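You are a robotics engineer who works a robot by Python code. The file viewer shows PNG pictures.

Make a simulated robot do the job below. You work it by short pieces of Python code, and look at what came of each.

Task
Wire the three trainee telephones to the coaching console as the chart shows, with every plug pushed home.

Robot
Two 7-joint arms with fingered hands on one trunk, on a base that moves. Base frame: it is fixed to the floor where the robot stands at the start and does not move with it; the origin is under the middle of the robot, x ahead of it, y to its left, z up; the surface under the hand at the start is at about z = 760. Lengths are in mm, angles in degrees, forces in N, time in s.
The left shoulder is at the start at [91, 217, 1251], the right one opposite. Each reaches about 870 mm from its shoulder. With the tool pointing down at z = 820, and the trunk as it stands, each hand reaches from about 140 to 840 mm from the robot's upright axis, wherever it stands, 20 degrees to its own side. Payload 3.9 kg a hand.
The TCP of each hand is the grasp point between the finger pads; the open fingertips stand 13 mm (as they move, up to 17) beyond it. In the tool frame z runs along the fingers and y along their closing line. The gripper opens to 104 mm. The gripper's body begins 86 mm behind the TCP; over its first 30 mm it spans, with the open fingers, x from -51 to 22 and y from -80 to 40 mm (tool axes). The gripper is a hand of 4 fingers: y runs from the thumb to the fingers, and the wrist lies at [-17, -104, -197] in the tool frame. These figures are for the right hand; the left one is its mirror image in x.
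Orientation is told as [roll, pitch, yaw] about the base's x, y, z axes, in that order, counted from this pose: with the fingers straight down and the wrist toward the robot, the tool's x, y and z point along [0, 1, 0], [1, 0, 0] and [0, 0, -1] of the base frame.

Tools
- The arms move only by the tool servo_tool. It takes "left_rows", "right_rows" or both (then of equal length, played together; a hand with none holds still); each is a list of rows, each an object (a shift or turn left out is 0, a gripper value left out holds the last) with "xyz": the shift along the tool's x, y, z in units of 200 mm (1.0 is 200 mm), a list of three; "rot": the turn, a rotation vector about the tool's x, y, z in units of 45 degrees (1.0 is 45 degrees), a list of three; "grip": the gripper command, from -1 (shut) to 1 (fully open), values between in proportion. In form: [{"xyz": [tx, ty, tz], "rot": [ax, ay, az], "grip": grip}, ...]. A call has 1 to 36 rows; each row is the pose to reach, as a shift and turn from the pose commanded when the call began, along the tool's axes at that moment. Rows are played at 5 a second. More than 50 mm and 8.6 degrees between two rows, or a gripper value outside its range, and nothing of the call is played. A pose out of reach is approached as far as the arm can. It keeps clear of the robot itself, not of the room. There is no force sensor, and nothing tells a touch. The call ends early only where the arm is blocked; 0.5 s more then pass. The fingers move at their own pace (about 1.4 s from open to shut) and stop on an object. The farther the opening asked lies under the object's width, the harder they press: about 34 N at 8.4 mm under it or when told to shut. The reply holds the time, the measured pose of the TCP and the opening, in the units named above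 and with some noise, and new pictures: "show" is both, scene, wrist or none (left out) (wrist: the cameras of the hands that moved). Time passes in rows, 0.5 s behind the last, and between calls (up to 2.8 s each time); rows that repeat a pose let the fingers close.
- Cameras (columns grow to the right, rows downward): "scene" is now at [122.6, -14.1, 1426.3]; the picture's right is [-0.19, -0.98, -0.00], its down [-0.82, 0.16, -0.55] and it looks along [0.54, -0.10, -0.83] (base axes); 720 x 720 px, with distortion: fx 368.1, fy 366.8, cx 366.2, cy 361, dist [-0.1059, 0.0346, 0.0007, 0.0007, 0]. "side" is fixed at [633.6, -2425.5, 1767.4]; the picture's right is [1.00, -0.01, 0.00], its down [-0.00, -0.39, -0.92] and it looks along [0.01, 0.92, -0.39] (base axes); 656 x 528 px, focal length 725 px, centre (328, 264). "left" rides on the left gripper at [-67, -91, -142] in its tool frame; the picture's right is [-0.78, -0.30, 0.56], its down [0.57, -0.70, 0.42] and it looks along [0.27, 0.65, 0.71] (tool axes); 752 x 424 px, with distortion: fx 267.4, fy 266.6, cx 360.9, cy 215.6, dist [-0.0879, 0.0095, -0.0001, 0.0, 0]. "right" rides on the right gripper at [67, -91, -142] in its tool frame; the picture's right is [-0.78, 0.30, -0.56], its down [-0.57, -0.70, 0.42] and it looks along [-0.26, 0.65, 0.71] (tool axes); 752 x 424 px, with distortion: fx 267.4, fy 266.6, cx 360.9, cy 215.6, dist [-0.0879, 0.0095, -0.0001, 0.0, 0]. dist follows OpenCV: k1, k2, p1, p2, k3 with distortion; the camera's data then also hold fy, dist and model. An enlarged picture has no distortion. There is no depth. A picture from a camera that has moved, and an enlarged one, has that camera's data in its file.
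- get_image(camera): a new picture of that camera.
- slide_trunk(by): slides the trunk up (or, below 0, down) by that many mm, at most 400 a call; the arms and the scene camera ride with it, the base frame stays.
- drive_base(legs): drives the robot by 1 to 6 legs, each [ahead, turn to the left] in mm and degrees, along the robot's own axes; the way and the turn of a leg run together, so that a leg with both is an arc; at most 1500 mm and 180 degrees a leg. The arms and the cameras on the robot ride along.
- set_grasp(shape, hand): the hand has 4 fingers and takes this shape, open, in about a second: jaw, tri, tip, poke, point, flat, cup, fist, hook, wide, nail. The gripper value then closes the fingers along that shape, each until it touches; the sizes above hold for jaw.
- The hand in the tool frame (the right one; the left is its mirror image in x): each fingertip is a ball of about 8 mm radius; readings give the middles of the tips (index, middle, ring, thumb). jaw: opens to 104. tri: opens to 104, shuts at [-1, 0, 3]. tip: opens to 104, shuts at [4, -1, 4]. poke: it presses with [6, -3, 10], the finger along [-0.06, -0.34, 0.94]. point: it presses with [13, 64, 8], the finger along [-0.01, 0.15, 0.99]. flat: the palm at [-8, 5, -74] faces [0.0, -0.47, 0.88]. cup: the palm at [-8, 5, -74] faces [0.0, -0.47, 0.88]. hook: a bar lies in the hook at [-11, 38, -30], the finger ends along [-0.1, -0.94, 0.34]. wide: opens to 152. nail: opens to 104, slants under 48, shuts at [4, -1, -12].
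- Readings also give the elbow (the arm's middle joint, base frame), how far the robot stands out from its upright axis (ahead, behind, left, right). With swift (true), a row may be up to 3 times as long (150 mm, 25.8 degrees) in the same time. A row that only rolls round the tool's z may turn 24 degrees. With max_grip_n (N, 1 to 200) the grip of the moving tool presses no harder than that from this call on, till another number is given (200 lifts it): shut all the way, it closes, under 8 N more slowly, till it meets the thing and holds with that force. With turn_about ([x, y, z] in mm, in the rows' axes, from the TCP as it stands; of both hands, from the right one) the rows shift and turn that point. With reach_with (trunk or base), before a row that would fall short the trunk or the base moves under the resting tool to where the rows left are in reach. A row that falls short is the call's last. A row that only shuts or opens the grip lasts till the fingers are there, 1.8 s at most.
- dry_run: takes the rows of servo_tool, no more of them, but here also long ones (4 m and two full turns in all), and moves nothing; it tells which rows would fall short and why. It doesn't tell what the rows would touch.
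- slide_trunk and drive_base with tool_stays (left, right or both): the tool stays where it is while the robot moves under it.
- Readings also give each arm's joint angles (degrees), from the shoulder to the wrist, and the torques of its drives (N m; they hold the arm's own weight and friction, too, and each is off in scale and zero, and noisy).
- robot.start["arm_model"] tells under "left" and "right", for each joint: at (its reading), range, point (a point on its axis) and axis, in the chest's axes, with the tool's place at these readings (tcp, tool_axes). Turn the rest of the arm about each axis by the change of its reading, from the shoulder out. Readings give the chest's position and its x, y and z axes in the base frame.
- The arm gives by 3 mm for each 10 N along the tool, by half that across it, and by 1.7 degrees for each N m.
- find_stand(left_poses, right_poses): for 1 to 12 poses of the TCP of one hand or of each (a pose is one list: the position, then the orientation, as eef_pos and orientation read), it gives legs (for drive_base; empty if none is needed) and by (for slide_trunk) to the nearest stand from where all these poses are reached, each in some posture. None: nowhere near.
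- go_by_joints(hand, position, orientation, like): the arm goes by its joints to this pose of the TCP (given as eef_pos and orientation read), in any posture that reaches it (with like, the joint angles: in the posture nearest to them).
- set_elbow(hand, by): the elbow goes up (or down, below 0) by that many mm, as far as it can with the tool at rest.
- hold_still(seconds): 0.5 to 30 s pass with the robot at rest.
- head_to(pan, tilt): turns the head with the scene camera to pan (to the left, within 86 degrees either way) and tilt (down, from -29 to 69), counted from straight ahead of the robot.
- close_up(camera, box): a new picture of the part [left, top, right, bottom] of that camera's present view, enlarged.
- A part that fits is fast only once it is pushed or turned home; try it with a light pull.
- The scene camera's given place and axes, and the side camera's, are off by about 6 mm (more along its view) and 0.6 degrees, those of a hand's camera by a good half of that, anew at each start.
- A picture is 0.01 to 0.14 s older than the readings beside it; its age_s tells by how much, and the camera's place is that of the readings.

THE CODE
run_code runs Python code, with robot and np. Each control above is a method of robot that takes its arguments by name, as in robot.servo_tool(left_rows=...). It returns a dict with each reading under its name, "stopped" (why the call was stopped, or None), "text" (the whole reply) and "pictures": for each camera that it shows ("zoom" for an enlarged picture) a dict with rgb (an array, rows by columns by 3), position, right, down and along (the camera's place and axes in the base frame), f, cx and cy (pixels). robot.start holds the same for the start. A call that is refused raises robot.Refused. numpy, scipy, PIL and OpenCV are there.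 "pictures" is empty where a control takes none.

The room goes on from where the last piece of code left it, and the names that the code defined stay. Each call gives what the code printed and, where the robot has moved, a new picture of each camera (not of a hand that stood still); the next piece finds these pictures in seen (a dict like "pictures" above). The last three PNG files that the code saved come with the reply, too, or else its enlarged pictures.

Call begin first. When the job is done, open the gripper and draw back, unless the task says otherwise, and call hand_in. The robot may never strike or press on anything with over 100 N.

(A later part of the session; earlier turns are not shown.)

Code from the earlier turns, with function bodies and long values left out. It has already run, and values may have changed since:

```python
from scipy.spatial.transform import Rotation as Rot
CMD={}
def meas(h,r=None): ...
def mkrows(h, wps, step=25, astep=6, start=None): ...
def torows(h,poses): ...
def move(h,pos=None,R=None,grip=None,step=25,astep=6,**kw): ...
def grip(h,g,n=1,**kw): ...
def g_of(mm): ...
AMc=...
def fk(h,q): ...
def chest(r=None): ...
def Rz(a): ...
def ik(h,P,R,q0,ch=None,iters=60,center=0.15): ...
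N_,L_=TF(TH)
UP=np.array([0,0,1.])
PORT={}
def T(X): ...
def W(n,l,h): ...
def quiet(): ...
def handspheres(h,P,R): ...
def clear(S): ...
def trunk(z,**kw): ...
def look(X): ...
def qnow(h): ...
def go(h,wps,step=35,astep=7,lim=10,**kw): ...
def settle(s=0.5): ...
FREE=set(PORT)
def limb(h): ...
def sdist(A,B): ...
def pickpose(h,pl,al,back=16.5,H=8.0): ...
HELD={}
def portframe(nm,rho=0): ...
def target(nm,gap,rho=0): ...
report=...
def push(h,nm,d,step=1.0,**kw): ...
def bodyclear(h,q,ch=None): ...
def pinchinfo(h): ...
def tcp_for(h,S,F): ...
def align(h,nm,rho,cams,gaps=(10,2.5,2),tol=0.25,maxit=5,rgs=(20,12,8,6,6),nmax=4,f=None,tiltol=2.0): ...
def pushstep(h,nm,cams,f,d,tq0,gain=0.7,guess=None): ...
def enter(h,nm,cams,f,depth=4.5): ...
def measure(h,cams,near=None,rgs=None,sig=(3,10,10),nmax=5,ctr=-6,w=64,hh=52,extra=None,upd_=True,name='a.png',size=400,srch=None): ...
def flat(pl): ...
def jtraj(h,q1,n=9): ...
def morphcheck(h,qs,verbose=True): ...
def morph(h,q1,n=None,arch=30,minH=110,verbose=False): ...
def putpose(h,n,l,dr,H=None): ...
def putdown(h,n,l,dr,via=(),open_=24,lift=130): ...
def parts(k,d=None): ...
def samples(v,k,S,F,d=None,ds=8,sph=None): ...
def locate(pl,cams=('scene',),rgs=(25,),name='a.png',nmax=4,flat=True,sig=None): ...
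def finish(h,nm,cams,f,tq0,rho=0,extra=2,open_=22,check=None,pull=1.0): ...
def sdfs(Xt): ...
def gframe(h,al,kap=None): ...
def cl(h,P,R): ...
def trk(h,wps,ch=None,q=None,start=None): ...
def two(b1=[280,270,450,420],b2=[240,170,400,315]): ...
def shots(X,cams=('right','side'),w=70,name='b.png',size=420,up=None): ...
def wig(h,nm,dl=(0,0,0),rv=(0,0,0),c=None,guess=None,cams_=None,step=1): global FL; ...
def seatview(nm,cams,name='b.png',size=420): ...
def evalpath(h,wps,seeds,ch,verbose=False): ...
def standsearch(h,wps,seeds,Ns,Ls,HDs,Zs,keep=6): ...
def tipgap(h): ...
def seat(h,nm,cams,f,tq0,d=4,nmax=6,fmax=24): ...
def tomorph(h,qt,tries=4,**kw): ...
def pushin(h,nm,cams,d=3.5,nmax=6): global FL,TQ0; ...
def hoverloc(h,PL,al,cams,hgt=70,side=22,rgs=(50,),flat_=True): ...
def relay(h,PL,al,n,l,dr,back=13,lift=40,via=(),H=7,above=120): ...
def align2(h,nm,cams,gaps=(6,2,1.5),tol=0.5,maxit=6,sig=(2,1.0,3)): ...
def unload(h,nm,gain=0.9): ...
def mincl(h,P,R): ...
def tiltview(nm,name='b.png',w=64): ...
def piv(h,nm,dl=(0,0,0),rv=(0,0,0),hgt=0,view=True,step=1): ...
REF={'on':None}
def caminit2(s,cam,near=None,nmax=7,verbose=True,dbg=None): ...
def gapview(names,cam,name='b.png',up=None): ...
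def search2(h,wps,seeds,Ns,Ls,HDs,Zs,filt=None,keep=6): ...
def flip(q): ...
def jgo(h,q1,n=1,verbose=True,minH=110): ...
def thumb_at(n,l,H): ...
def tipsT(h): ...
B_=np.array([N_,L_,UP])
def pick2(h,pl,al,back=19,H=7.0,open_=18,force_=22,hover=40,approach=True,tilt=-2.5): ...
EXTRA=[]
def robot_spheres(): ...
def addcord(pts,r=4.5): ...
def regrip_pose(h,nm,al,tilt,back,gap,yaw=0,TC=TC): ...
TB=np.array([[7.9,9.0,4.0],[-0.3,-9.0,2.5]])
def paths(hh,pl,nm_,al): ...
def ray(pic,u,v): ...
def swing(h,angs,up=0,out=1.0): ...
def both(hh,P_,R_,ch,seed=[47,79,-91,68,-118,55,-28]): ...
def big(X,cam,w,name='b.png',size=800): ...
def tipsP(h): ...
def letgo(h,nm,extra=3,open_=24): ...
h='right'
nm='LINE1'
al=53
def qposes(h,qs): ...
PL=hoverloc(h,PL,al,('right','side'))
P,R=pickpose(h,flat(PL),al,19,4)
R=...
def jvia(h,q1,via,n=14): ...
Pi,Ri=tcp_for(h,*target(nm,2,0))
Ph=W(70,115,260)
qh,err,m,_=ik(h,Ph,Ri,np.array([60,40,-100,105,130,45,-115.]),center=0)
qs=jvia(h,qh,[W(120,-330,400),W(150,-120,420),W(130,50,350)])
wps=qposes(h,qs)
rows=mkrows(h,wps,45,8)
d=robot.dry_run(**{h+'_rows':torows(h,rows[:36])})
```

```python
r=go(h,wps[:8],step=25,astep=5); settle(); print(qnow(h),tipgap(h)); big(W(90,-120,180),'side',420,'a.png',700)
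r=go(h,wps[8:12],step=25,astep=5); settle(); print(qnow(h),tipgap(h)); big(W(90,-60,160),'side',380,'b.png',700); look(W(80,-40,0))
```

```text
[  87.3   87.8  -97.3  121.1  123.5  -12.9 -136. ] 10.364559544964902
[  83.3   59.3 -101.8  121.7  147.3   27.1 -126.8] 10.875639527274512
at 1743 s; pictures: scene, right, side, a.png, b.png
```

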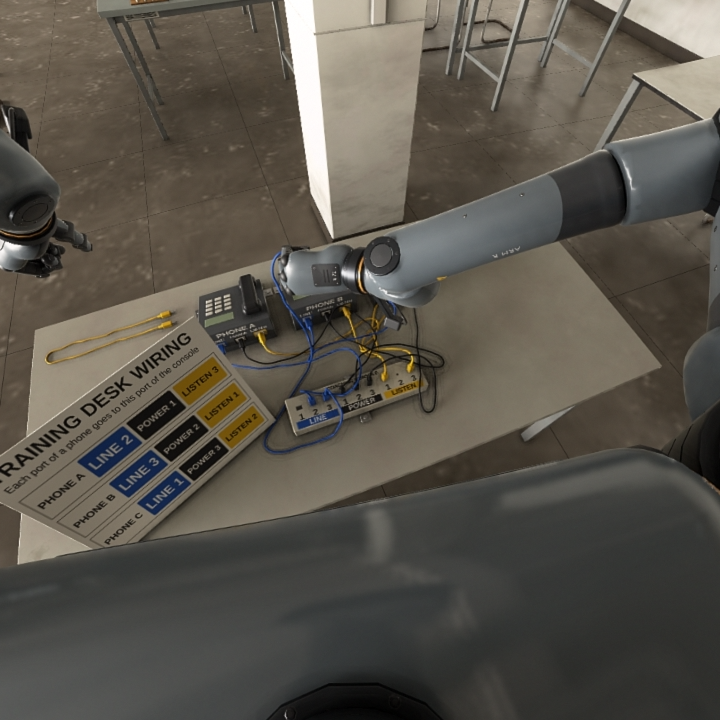

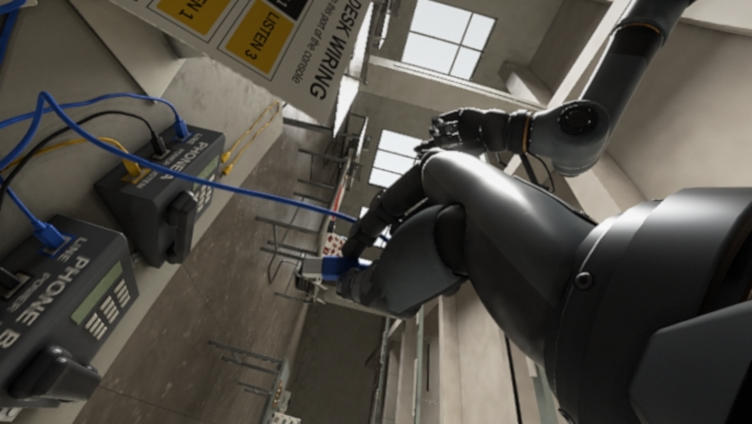

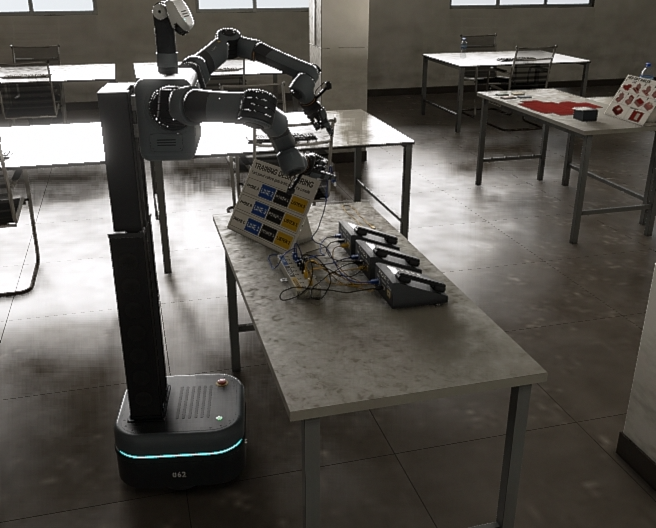

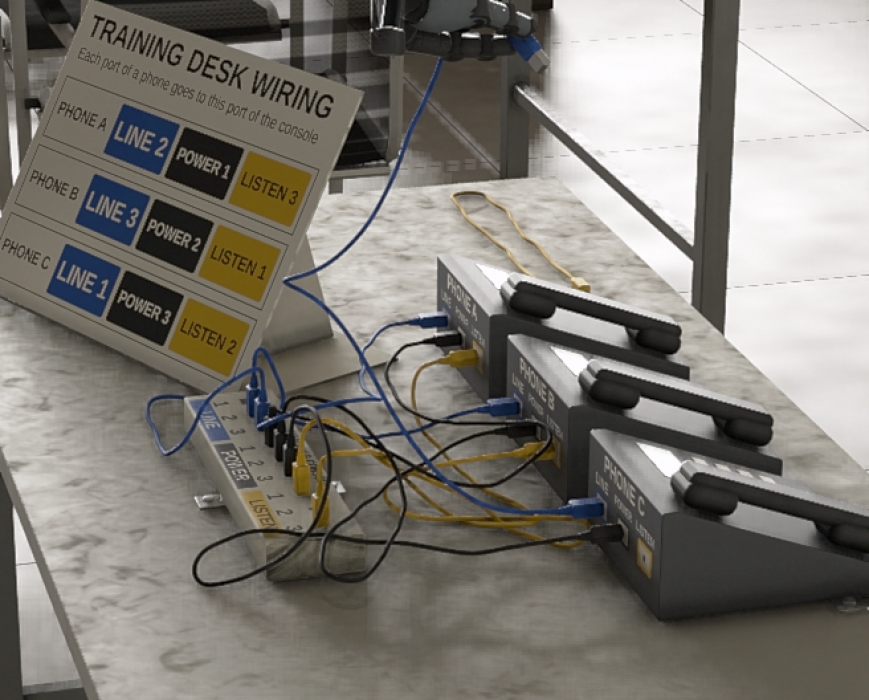

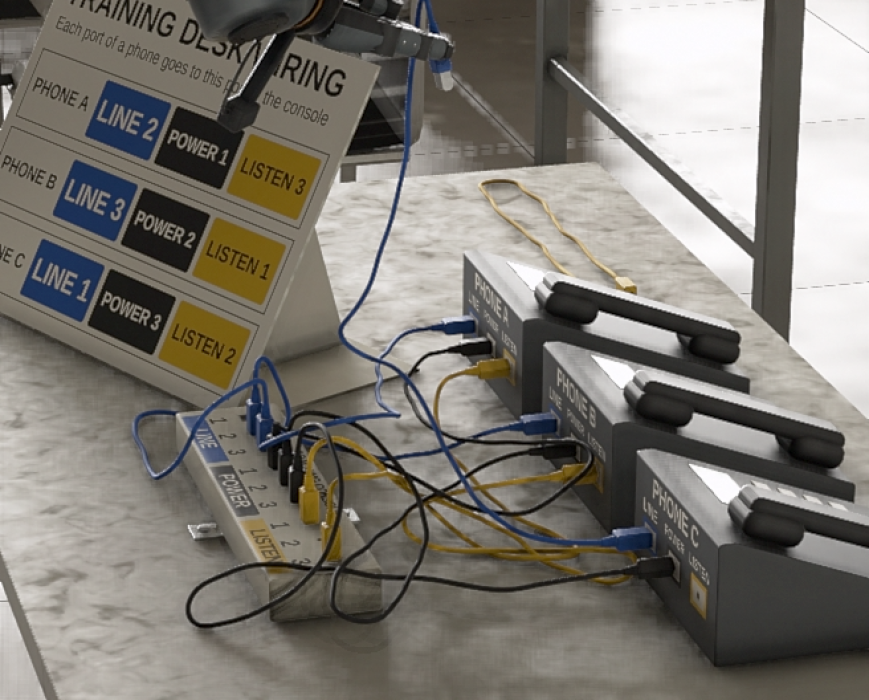

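```python
FREE.add(nm); EXTRA.clear()
addcord([(0,70,66),(0,70,82),(-3,70,88),(-9,70,90),(-20,70,86),(-35,70,78),(-50,70,66)])
addcord([(0,102,66),(2,102,85),(6,104,96),(14,106,96),(22,106,85),(26,100,60)])
p,R=CMD[h]; Rm_=Rot.from_rotvec(Rot.from_matrix(Ri@R.T).as_rotvec()*0.6).as_matrix()@R
w_=[(W(70,110,240),Rm_),(Pi+UP*90+N_*15,Ri),(Pi+UP*35,Ri)]; trk(h,w_)
r=go(h,w_,step=15,astep=4); settle(); print(qnow(h),tipgap(h)); look(PORT[nm])
cams=('right','side')
f=measure(h,cams,near=PORT[nm],ctr=0,nmax=4,rgs=(35,),name='a.png'); report(f,nm); pinchinfo(h)
shots(PORT[nm]+UP*35,('right','side'),w=150,size=500)
```

```text
[ 70. 110. 240.] q [  71.   44. -102.  117.  150.   42. -127.] m 14 clr 223 body 172 other 274
[ 11. 132. 163.] q [  58.   36. -103.  113.  144.   50. -124.] m 15 clr 194 body 122 other 306
[ -4. 132. 108.] q [  52.   32. -106.  104.  135.   50. -120.] m 24 clr 153 body 123 other 307
[  52.2   32.  -105.8  104.7  135.5   50.2 -119.8] 10.875639527274512
right located on ['LINE1'] [ 0.1 -0.   0.1] maxres 0.0
side located on ['CLISTEN'] [-0.  0.  0.] maxres 0.0
shift in plug axes [-3.85 -0.06 -2.07] turn [ 1.4 -0.4  4.8] [(75, 0.4), (86, 0.3)]
LINE1 tip depth -40.90  lateral 1.04 -1.97  tilt 4.8 0.4 roll 1.4  shoulder gap 53.95
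pinch in plug frame [-15.7   4.7  -0.2] alpha 56.9 u [0.32 0.95 0.01]
at 1749 s; pictures: scene, right, side, a.png, b.png
```

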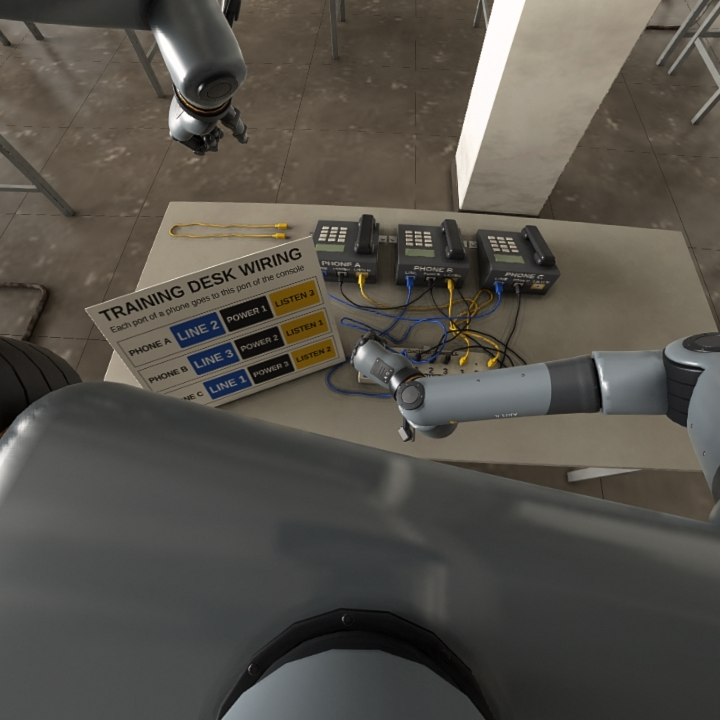

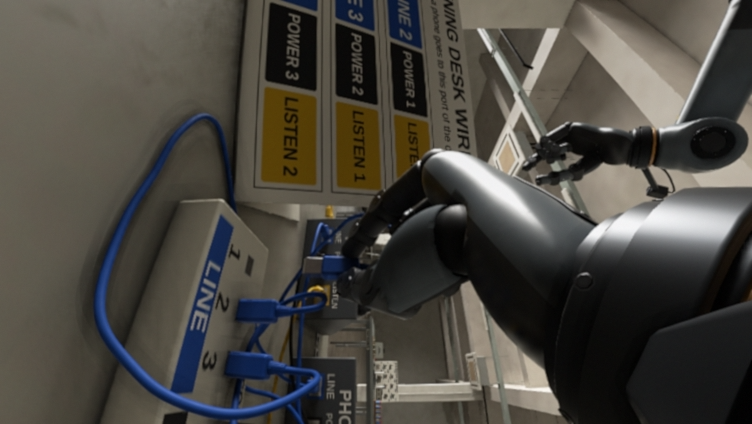

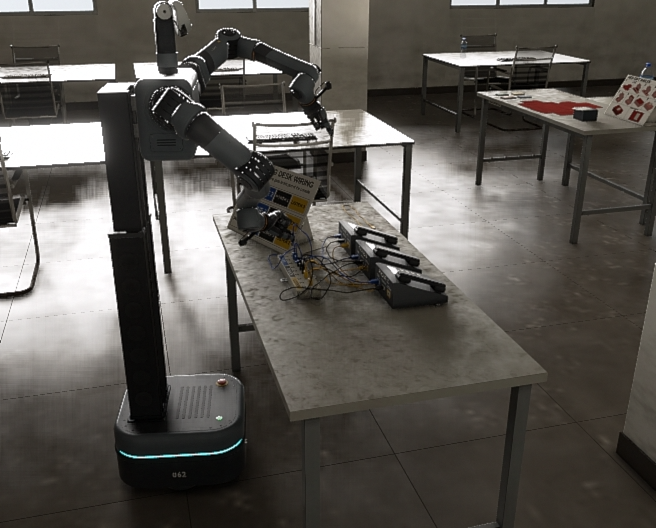

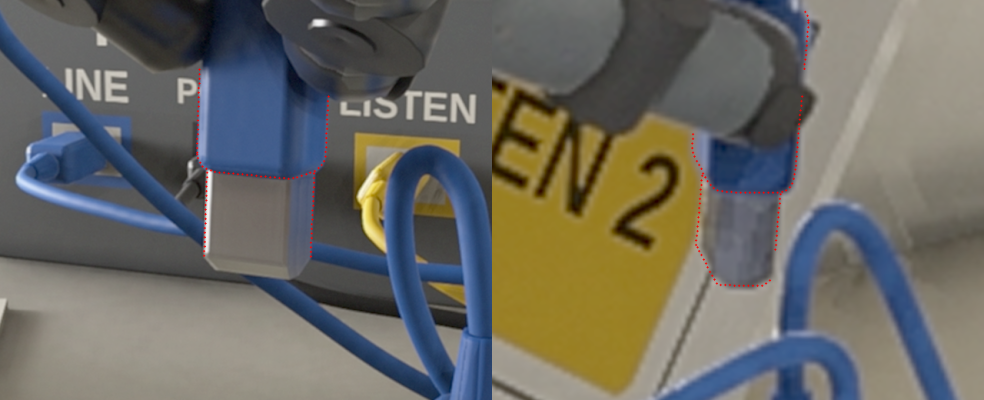

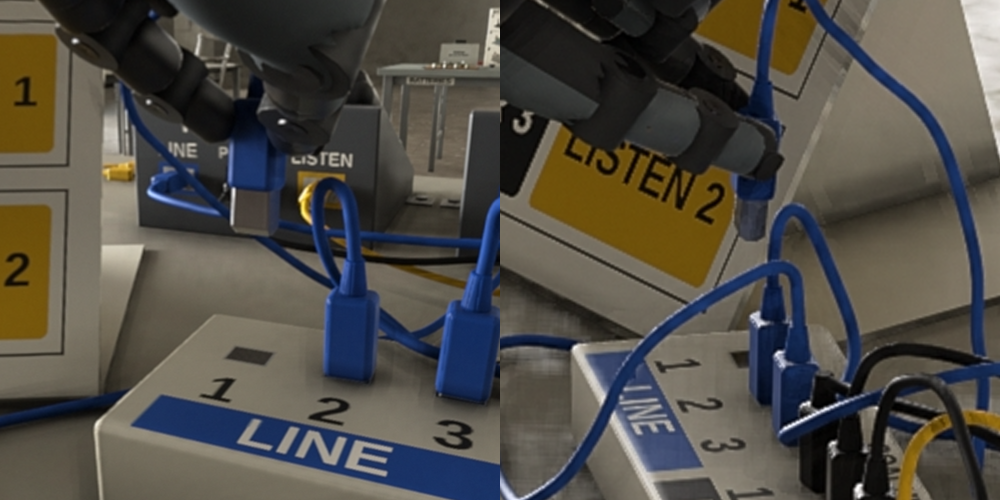

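```python
FL=align(h,nm,0,cams,gaps=(36,),tol=1.0,maxit=2,tiltol=1.5); pinchinfo(h)
FL=align2(h,nm,cams,gaps=(20,8,2),tol=0.5,maxit=5); print(cl(h,*meas(h))); pinchinfo(h)
```

```text
[1, 1] [-0.18 -1.3   0.34] turn [ 2.5  0.9 -0.2] [(73, 0.4), (60, 0.4)] | LINE1 tip depth -36.18  lateral -1.34 0.13  tilt -0.2 -0.9 roll 2.5  shoulder gap 49.28
[1, 1] [ 0.13  0.36 -0.23] turn [-0.4 -0.2 -0.4] [(69, 0.3), (61, 0.3)] | LINE1 tip depth -35.87  lateral 0.27 -0.19  tilt -0.4 0.2 roll -0.4  shoulder gap 48.97
pinch in plug frame [-15.7   5.4  -0.7] alpha 56.4 u [0.31 0.95 0.05]
[1, 1] [(75, 0.4), (25, 0.3)] LINE1 tip depth -19.31  lateral 0.21 0.11  tilt -0.3 0.1 roll -1.0  shoulder gap 32.41
[1, 1] [(73, 0.4), (28, 0.3)] LINE1 tip depth -8.94  lateral -1.19 0.36  tilt -0.3 0.1 roll -0.3  shoulder gap 22.04
[0, 1] [(72, 0.5), (34, 0.1)] LINE1 tip depth -1.28  lateral 0.73 0.57  tilt -0.1 0.7 roll 0.1  shoulder gap 14.38
[0, 1] [(74, 0.3), (33, 0.5)] LINE1 tip depth -1.16  lateral 0.81 -0.25  tilt -0.1 0.9 roll 0.5  shoulder gap 14.26
[0, 1] [(76, 0.3), (31, 0.1)] LINE1 tip depth -2.24  lateral -0.57 -1.69  tilt 0.0 1.1 roll -0.2  shoulder gap 15.34
{'table': 48, 'console': 29, 'chart': 55, 'plugs': 8}
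pinch in plug frame [-16.4   6.    0.7] alpha 56.8 u [0.3  0.95 0.05]
at 1759 s; pictures: scene, right, side, a.png
```

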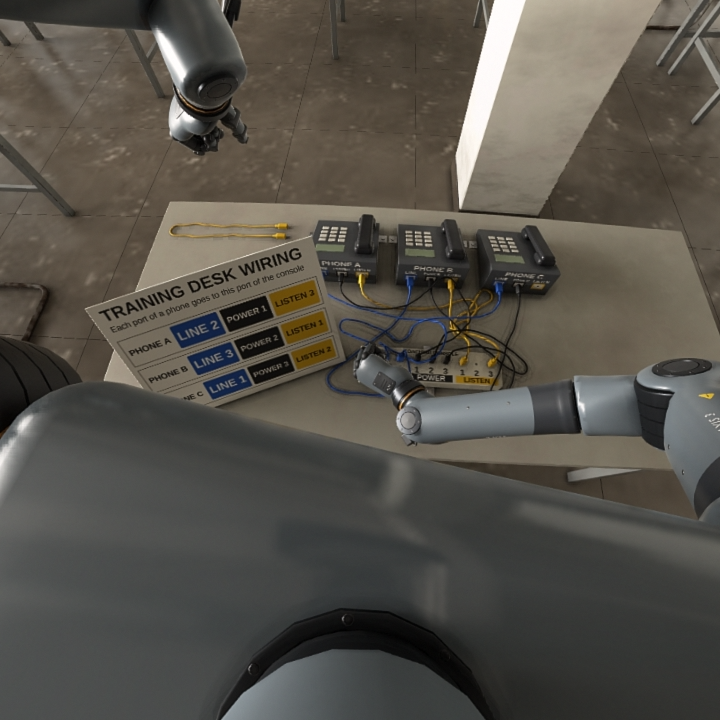

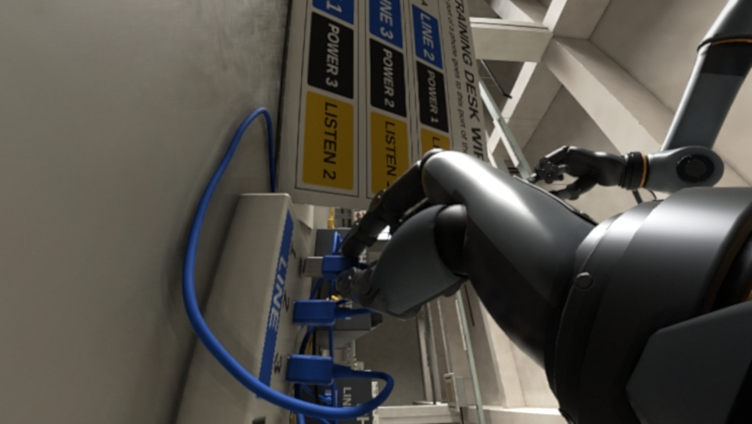

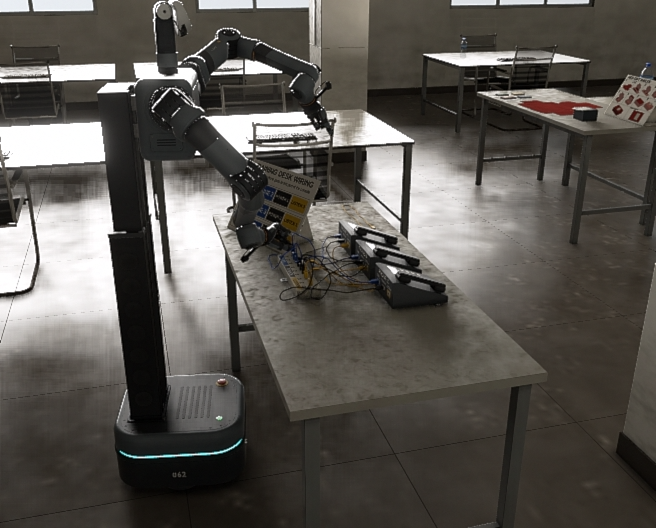

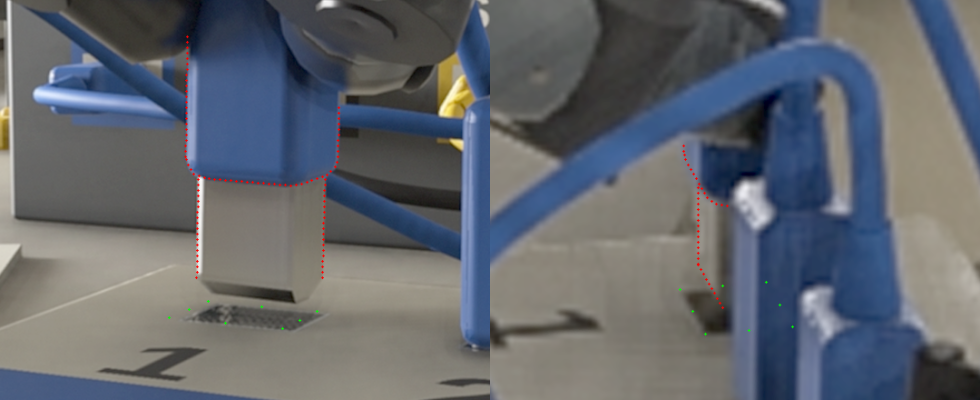

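```python
REF['on']='LINE2'
f=measure(h,cams,near=PORT[nm],ctr=2,nmax=4,rgs=(20,),sig=(2,1,2),name=None); report(f,nm)
FL=align2(h,nm,cams,gaps=(1.5,),tol=0.5,maxit=3)
```

```text
right located on [] [0. 0. 0.] maxres 0
  ref LINE2 cam corr (N,L,H) [-0.44  1.86  0.46] [(85, 0.8)]
side located on ['CLISTEN'] [-0.  0.  0.] maxres 0.0
shift in plug axes [-0.41  0.07  2.05] turn [ 1.4  0.  -0.5] [(73, 0.3), (30, 0.6)]
LINE1 tip depth -2.69  lateral -0.60 0.35  tilt -0.5 1.1 roll 1.3  shoulder gap 15.78
  ref LINE2 cam corr (N,L,H) [-0.06  0.15 -0.13] [(99, 0.6)]
[0, 1] [(72, 0.6), (31, 0.4)] LINE1 tip depth -1.91  lateral -0.08 -0.58  tilt -0.8 -0.1 roll 1.4  shoulder gap 15.01
  ref LINE2 cam corr (N,L,H) [-0.06  0.17 -0.08] [(95, 0.7)]
[0, 1] [(72, 0.3), (31, 0.3)] LINE1 tip depth -1.97  lateral -0.06 -0.75  tilt -0.8 -0.6 roll 1.4  shoulder gap 15.07
  ref LINE2 cam corr (N,L,H) [-0.03  0.15  0.09] [(86, 0.8)]
[0, 1] [(70, 0.5), (30, 0.3)] LINE1 tip depth -0.37  lateral 0.36 0.47  tilt -0.5 0.3 roll 1.0  shoulder gap 13.47
at 1762 s; pictures: scene, side, a.png
```

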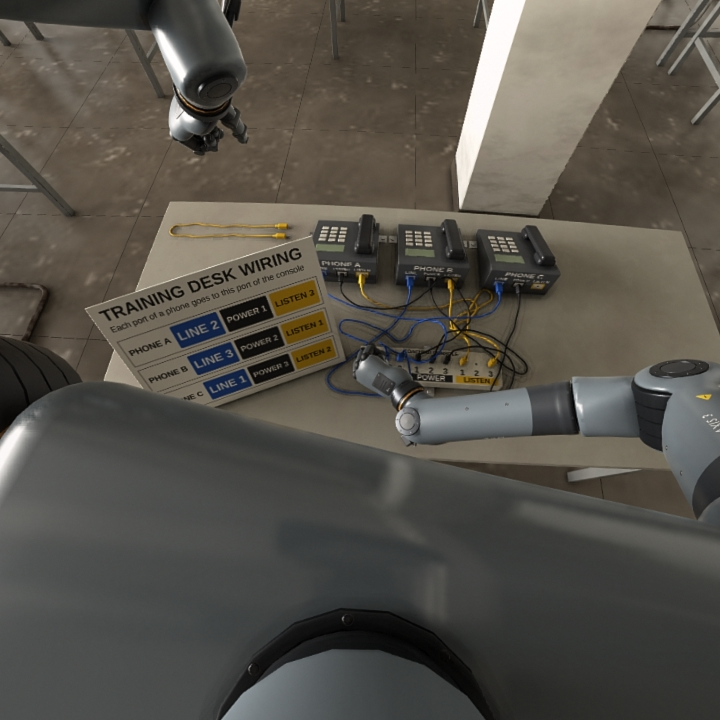

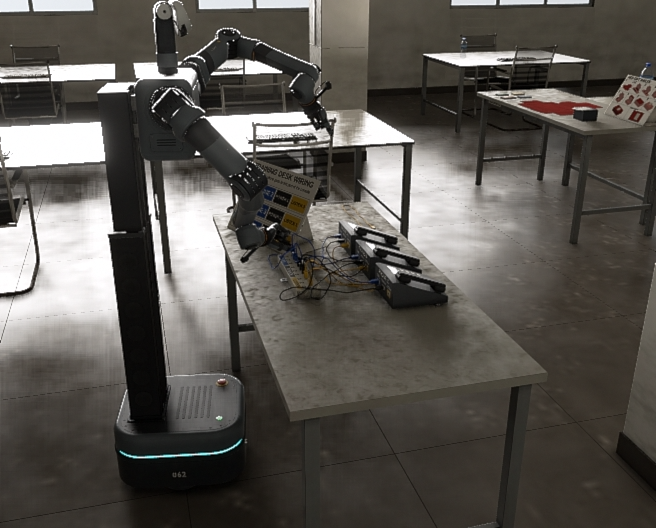

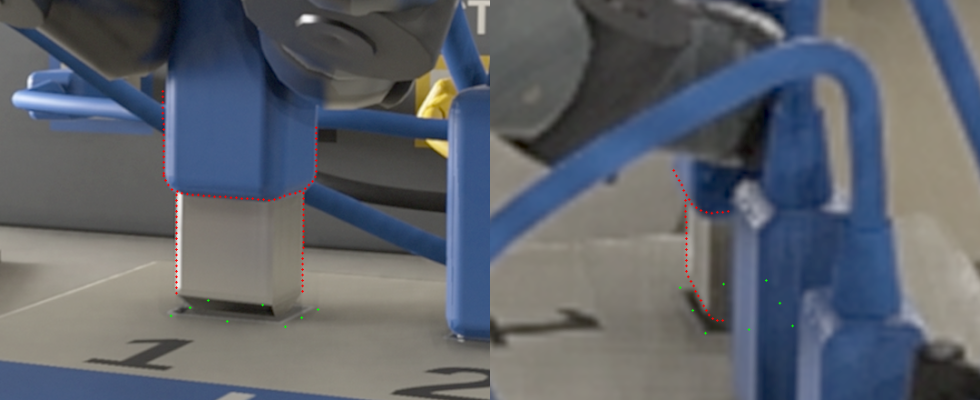

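```python
FL,TQ0=enter(h,nm,cams,FL,depth=4); print(FL['in'],tipsT(h))
if FL['in']:
    FREE.discard(nm)
    for i in range(5):
        FL=pushstep(h,nm,cams,FL,2.5,TQ0,gain=0.6); print(tipsT(h),round(tipgap(h),1))
        if FL['gap']<6.0 or FL['force'][0]>9 or tipgap(h)<6: break
tiltview(nm)
```

```text
enter F [ 1.9  0.2 -1.1] | LINE1 tip depth 1.97  lateral -0.67 0.70  tilt -1.4 2.1 roll -0.3  shoulder gap 11.12 | lag 2.0 tcp off [-3.3 -1.1  1.3] tips [[7.6, 10.3, 4.0], [1.3, -14.7, 3.2]] 9.3 [(68, 0.4), (19, 0.0)]
True [array([ -4.9, 146.5,  61.6]), array([ -5.3, 120.8,  59.5])]
push 2.5 lat [-0.4  0.6] F [ 3.2 -0.4 -0.6] | LINE1 tip depth 3.34  lateral 0.60 0.13  tilt -1.2 -0.8 roll -3.6  shoulder gap 9.75 | lag 3.2 tcp off [-3.7 -1.3  2.1] tips [[7.6, 10.3, 4.0], [-1.0, -13.2, 2.3]] 8.0 [(68, 0.3), (22, 0.2)]
[array([ -4.2, 147.9,  59.6]), array([ -4.1, 122.9,  60.2])] 9.1
push 2.5 lat [-0.3 -0.2] F [ 5.4 -0.9 -0.3] | LINE1 tip depth 6.42  lateral -0.51 0.60  tilt -3.3 1.0 roll -3.3  shoulder gap 6.65 | lag 2.6 tcp off [-3.4 -1.1  0.7] tips [[7.6, 10.3, 4.0], [0.1, -13.4, 2.7]] 8.0 [(58, 0.4), (18, 0.2)]
[array([ -4.2, 146.4,  56.7]), array([ -4.2, 121.5,  56.2])] 8.9
push 2.5 lat [-0.7  0.2] F [ 7.7 -1.1 -0.5] | LINE1 tip depth 7.04  lateral -1.08 0.99  tilt -5.7 1.6 roll -3.6  shoulder gap 5.99 | lag 4.4 tcp off [-5.3  0.   0.1] tips [[7.6, 10.3, 4.0], [-1.4, -13.3, 3.2]] 7.8 [(56, 0.6), (15, 0.6)]
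[array([ -4.6, 146. ,  56.2]), array([ -3.4, 120.7,  56.6])] 9.3
  ref LINE2 cam corr (N,L,H) [-0.24  0.73 -0.69] [(82, 0.7)]
at 1770 s; pictures: scene, right, side, a.png, b.png
```

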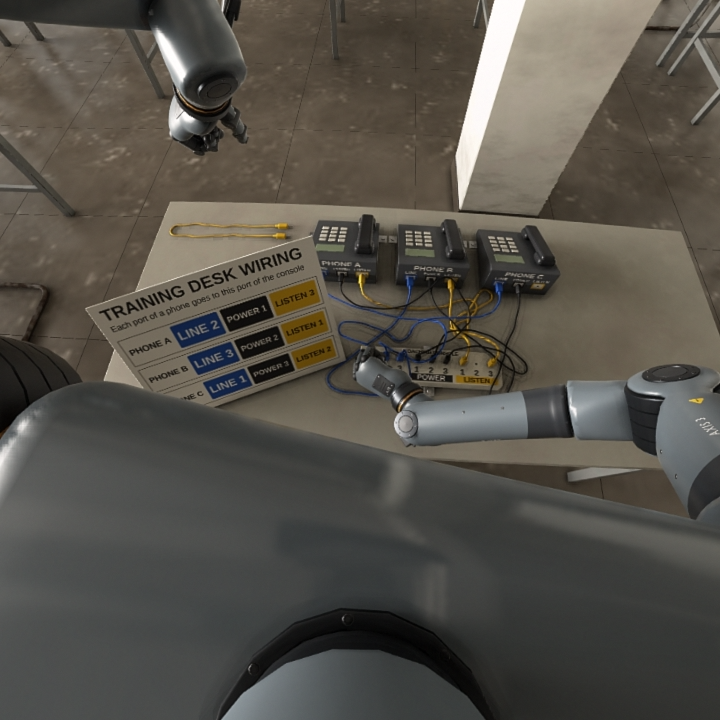

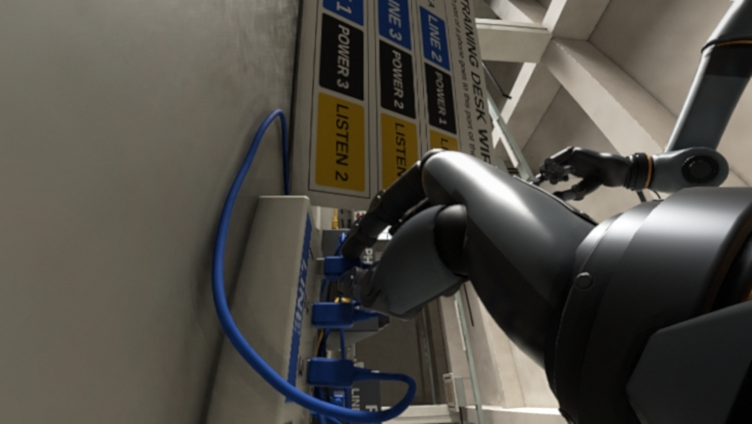

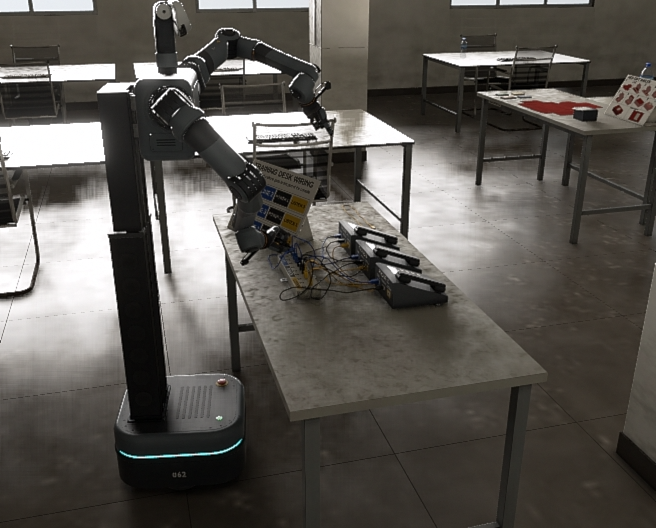

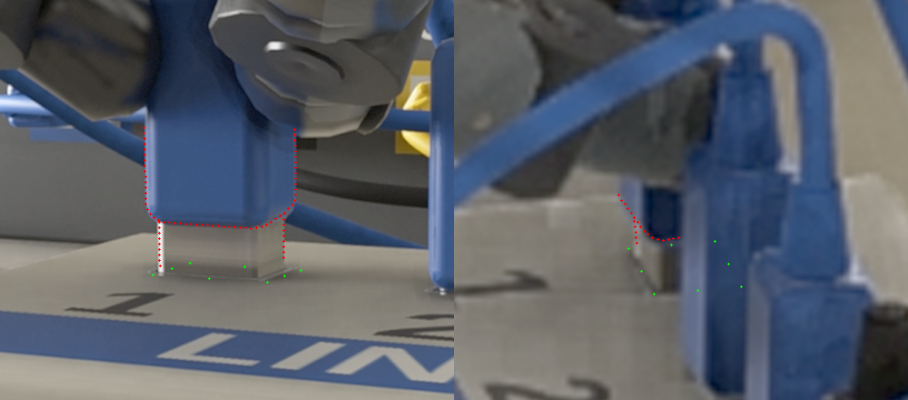

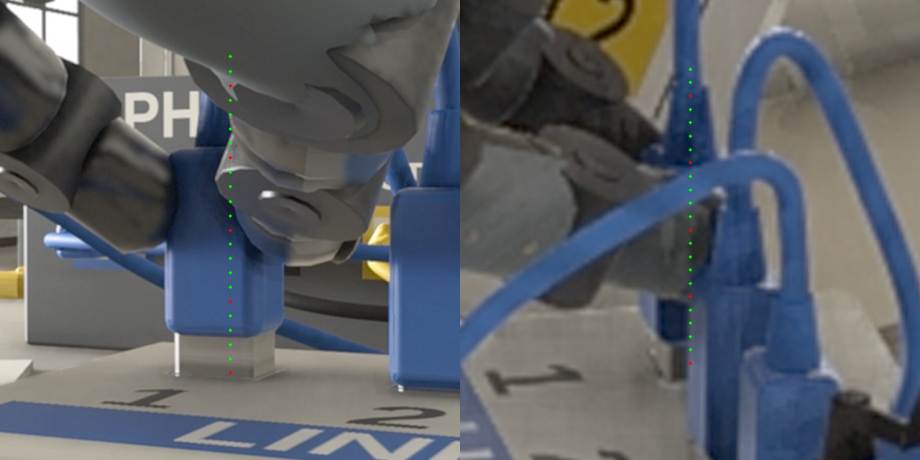

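```python
def bootgrip(h,nm,gap,al=42,tilt=5,dl=1.0,yaw=0,TB_=None):
    global TQ0
    P_,R_,tc=regrip_pose(h,nm,al,tilt,33.0,gap,yaw=yaw,TC=TB if TB_ is None else TB_); P_=P_+L_*dl
    move(h,P_,R_,step=2,astep=2); settle(); print('open',tipsT(h),cl(h,P_,R_))
    grip(h,-1,3,max_grip_n=12); settle(); print('closed',tipsT(h),round(tipgap(h),1))
    TQ0=np.mean([settle()[h+'_joint torques'] for i in range(2)],0)
F0=portframe(nm); push(h,nm,-4.5,step=1.5); settle(); unload(h,nm)
move(h,CMD[h][0]+L_*1.0,CMD[h][1],step=1); grip(h,g_of(17),3,max_grip_n=22); settle(); print(tipsT(h))
move(h,CMD[h][0]+UP*12+L_*1.0,CMD[h][1],step=2)
bootgrip(h,nm,6.0); FL['F']=portframe(nm)
g=wig(h,nm,dl=(0,-1,0),guess=6); print(tipsT(h)); tiltview(nm,w=80)
```

```text
unloaded [-0.  -2.   1.7]
[array([ -1.5, 152.7,  59.4]), array([ -2.3, 118.4,  54.7])]
open [array([  1.8, 151.1,  73.7]), array([ -0.2, 118.1,  70.3])] {'console': 36, 'chart': 55, 'plugs': 7}
closed [array([  1.3, 142. ,  72.2]), array([  3.7, 129.3,  78.5])] -1.6
F [-0.6 -1.1  0.6] | LINE1 tip depth 7.10  lateral 0.12 1.25  tilt 3.2 1.1 roll -3.9  shoulder gap 5.98 | lag -15.2 tcp off [-3.  -1.9  0.5] tips [[6.6, 5.8, 5.5], [-3.7, -3.5, 1.6]] 0.2 [(90, 0.3), (30, 0.2)] {'console': 39, 'chart': 56, 'plugs': 7}
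[array([  2.8, 141.1,  72.8]), array([  5.3, 128.4,  79.2])]
  ref LINE2 cam corr (N,L,H) [0.43 1.73 2.04] [(74, 1.4)]
at 1784 s; pictures: scene, right, side, a.png, b.png
```

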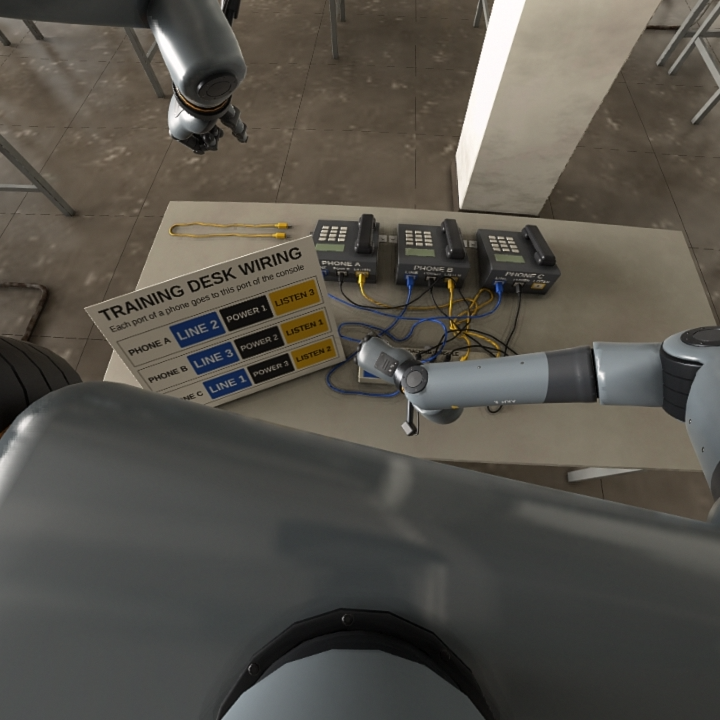

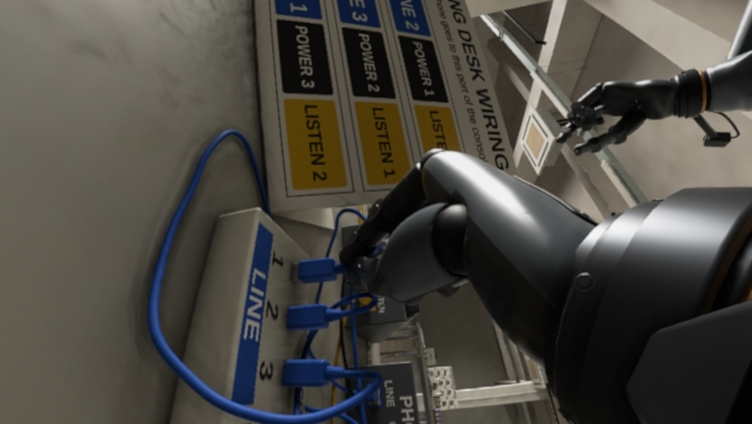

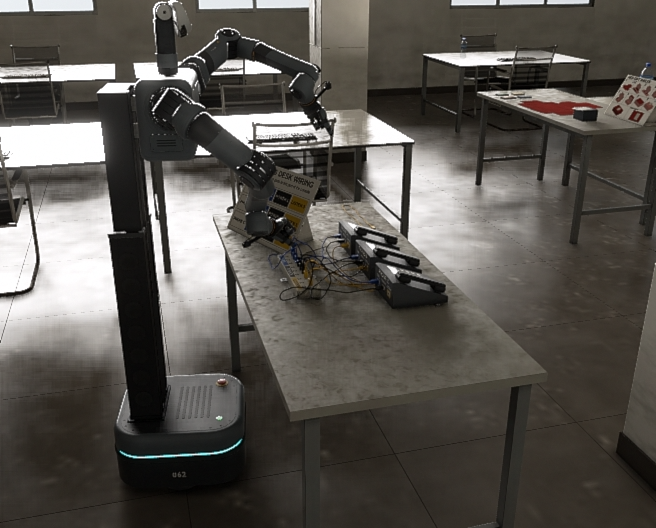

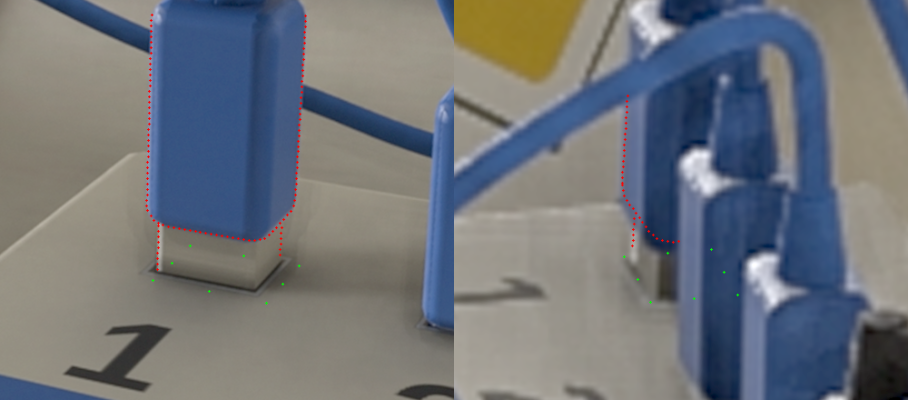

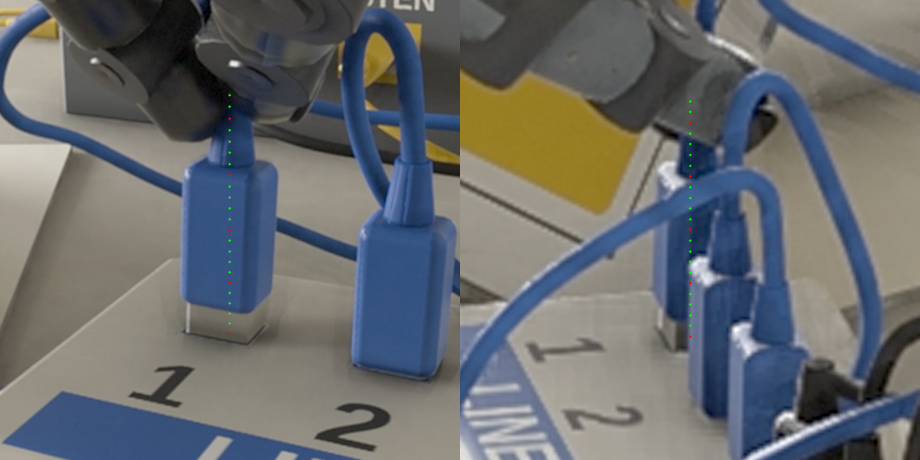

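```python
grip(h,g_of(16),3,max_grip_n=22); move(h,CMD[h][0]-UP*3.0-N_*2.0+L_*0.5,CMD[h][1],step=1.5); settle(); print('open',tipsT(h))
grip(h,-1,3,max_grip_n=10); settle(); print('closed',tipsT(h),round(tipgap(h),1))
TQ0=np.mean([settle()[h+'_joint torques'] for i in range(2)],0); REF['on']=None
tiltview(nm,w=80)
```

```text
open [array([  0.8, 149.6,  72.1]), array([ -1.3, 117.7,  68.5])]
closed [array([ -0.7, 141.9,  69.9]), array([ -0.1, 123. ,  71.4])] 2.9
at 1790 s; pictures: scene, right, side, b.png
```

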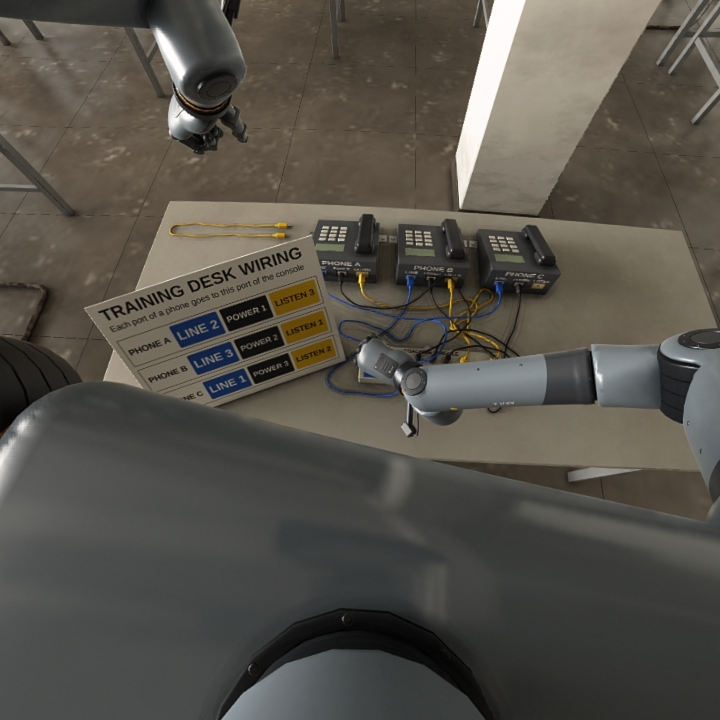

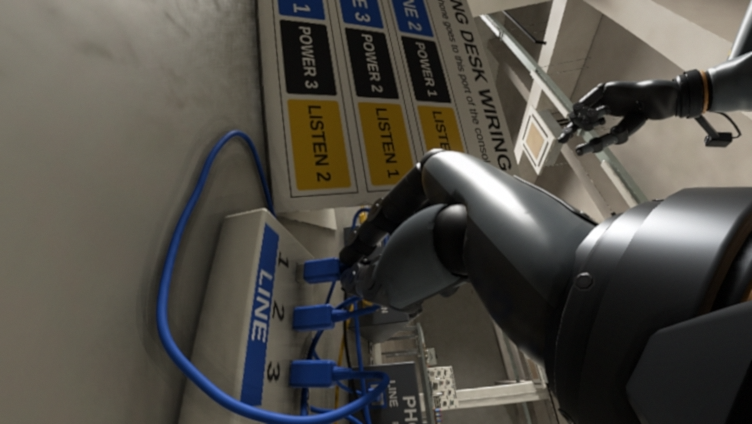

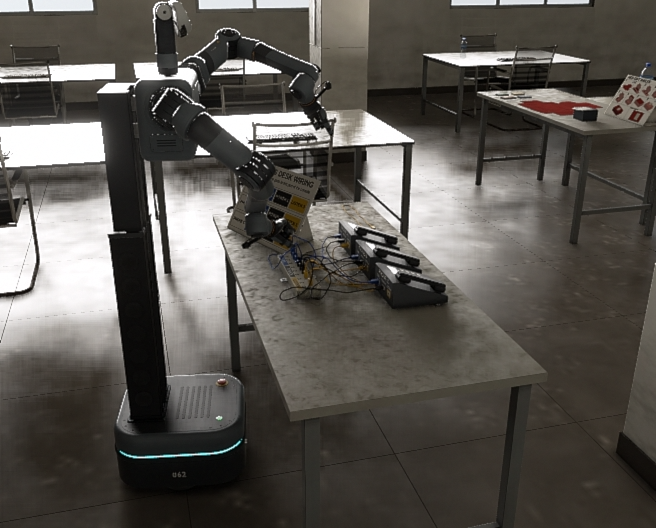

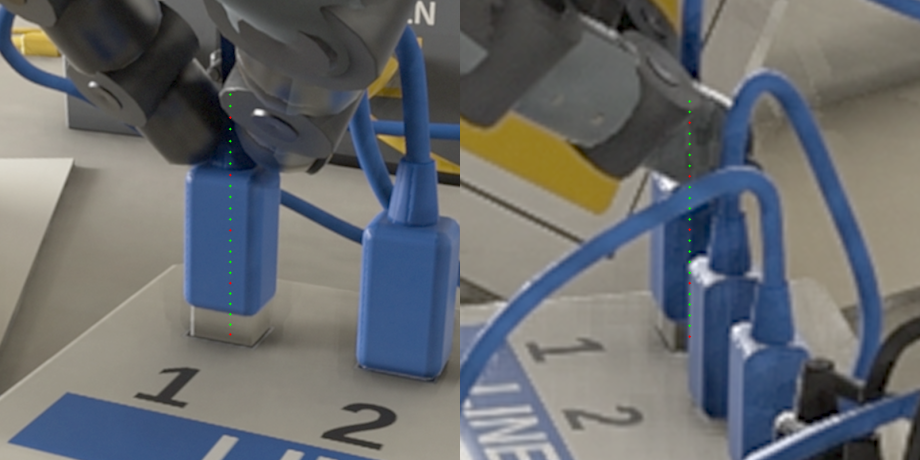

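```python
FL['F']=portframe(nm); FL['S']=PORT[nm]+UP*6
for i in range(8):
    FL=pushstep(h,nm,cams,FL,2.5,TQ0,gain=0.5); print(tipsT(h))
    if FL['gap']<1.0 or FL['force'][0]>20: break
tiltview(nm,w=80)
```

```text
push 2.5 lat [0. 0.] F [ 2.   1.4 -0.8] | LINE1 tip depth 8.45  lateral -0.21 1.11  tilt 0.2 1.1 roll -3.6  shoulder gap 4.64 | lag -11.0 tcp off [-2.6 -0.7  1.5] tips [[7.1, 6.3, 5.2], [-2.6, -9.0, 3.3]] 0.0 [(81, 0.3), (29, 0.1)]
[array([ -0.8, 143.2,  67. ]), array([  1.1, 125.3,  69.8])]
push 2.5 lat [0.  0.2] F [ 6.2  0.5 -0.3] | LINE1 tip depth 8.54  lateral -0.52 -0.15  tilt -0.7 0.6 roll -5.3  shoulder gap 4.56 | lag -8.6 tcp off [-5.  -0.1  1.1] tips [[7.1, 6.3, 5.2], [-2.6, -9.0, 3.3]] 0.0 [(81, 0.2), (29, 0.3)]
[array([ -1.4, 143. ,  66.9]), array([  0.6, 125.1,  69.7])]
push 2.5 lat [-0.1  0.1] F [ 9.3  0.8 -1.6] | LINE1 tip depth 10.05  lateral -0.54 -0.35  tilt -1.2 -1.7 roll -5.0  shoulder gap 3.04 | lag -7.6 tcp off [-5.6  0.1  1. ] tips [[7.1, 6.3, 5.2], [-3.1, -8.2, 2.1]] 0.0 [(77, 0.2), (28, 0.1)]
[array([ -1.5, 143.1,  65.1]), array([  0.2, 125.6,  69.2])]
push 2.5 lat [-0.2 -0.3] F [11.5 -0.1 -1. ] | LINE1 tip depth 8.88  lateral 0.02 -1.38  tilt 1.0 -2.9 roll -6.2  shoulder gap 4.20 | lag -3.9 tcp off [-9.2 -2.1  3.6] tips [[7.1, 6.3, 5.2], [-3.1, -8.2, 2.1]] 0.0 [(81, 0.2), (30, 0.2)]
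[array([  0.9, 145.3,  66.2]), array([  2.5, 127.9,  70.3])]
push 2.5 lat [ 0.2 -0.5] F [ 9.8 -0.2 -1.2] | LINE1 tip depth 11.83  lateral -0.50 0.55  tilt 0.4 -2.8 roll -5.3  shoulder gap 1.25 | lag -4.4 tcp off [-6.8 -1.2  2.5] tips [[7.1, 6.3, 5.2], [-3.1, -8.2, 2.1]] 0.0 [(70, 0.2), (26, 0.1)]
[array([ -0.2, 143.8,  61.3]), array([  1.5, 126.3,  65.4])]
push 2.5 lat [ 0.1 -0.4] F [11.4  0.8 -2. ] | LINE1 tip depth 12.96  lateral -0.00 0.14  tilt 0.5 -3.0 roll -5.1  shoulder gap 0.12 | lag -3.0 tcp off [-8.3 -0.4  3.5] tips [[7.1, 6.3, 5.2], [-3.1, -8.2, 2.1]] 0.0 [(58, 0.1), (28, 0.3)]
[array([ -1. , 144.4,  60.3]), array([  0.7, 127. ,  64.4])]
at 1800 s; pictures: scene, right, side, a.png, b.png
```

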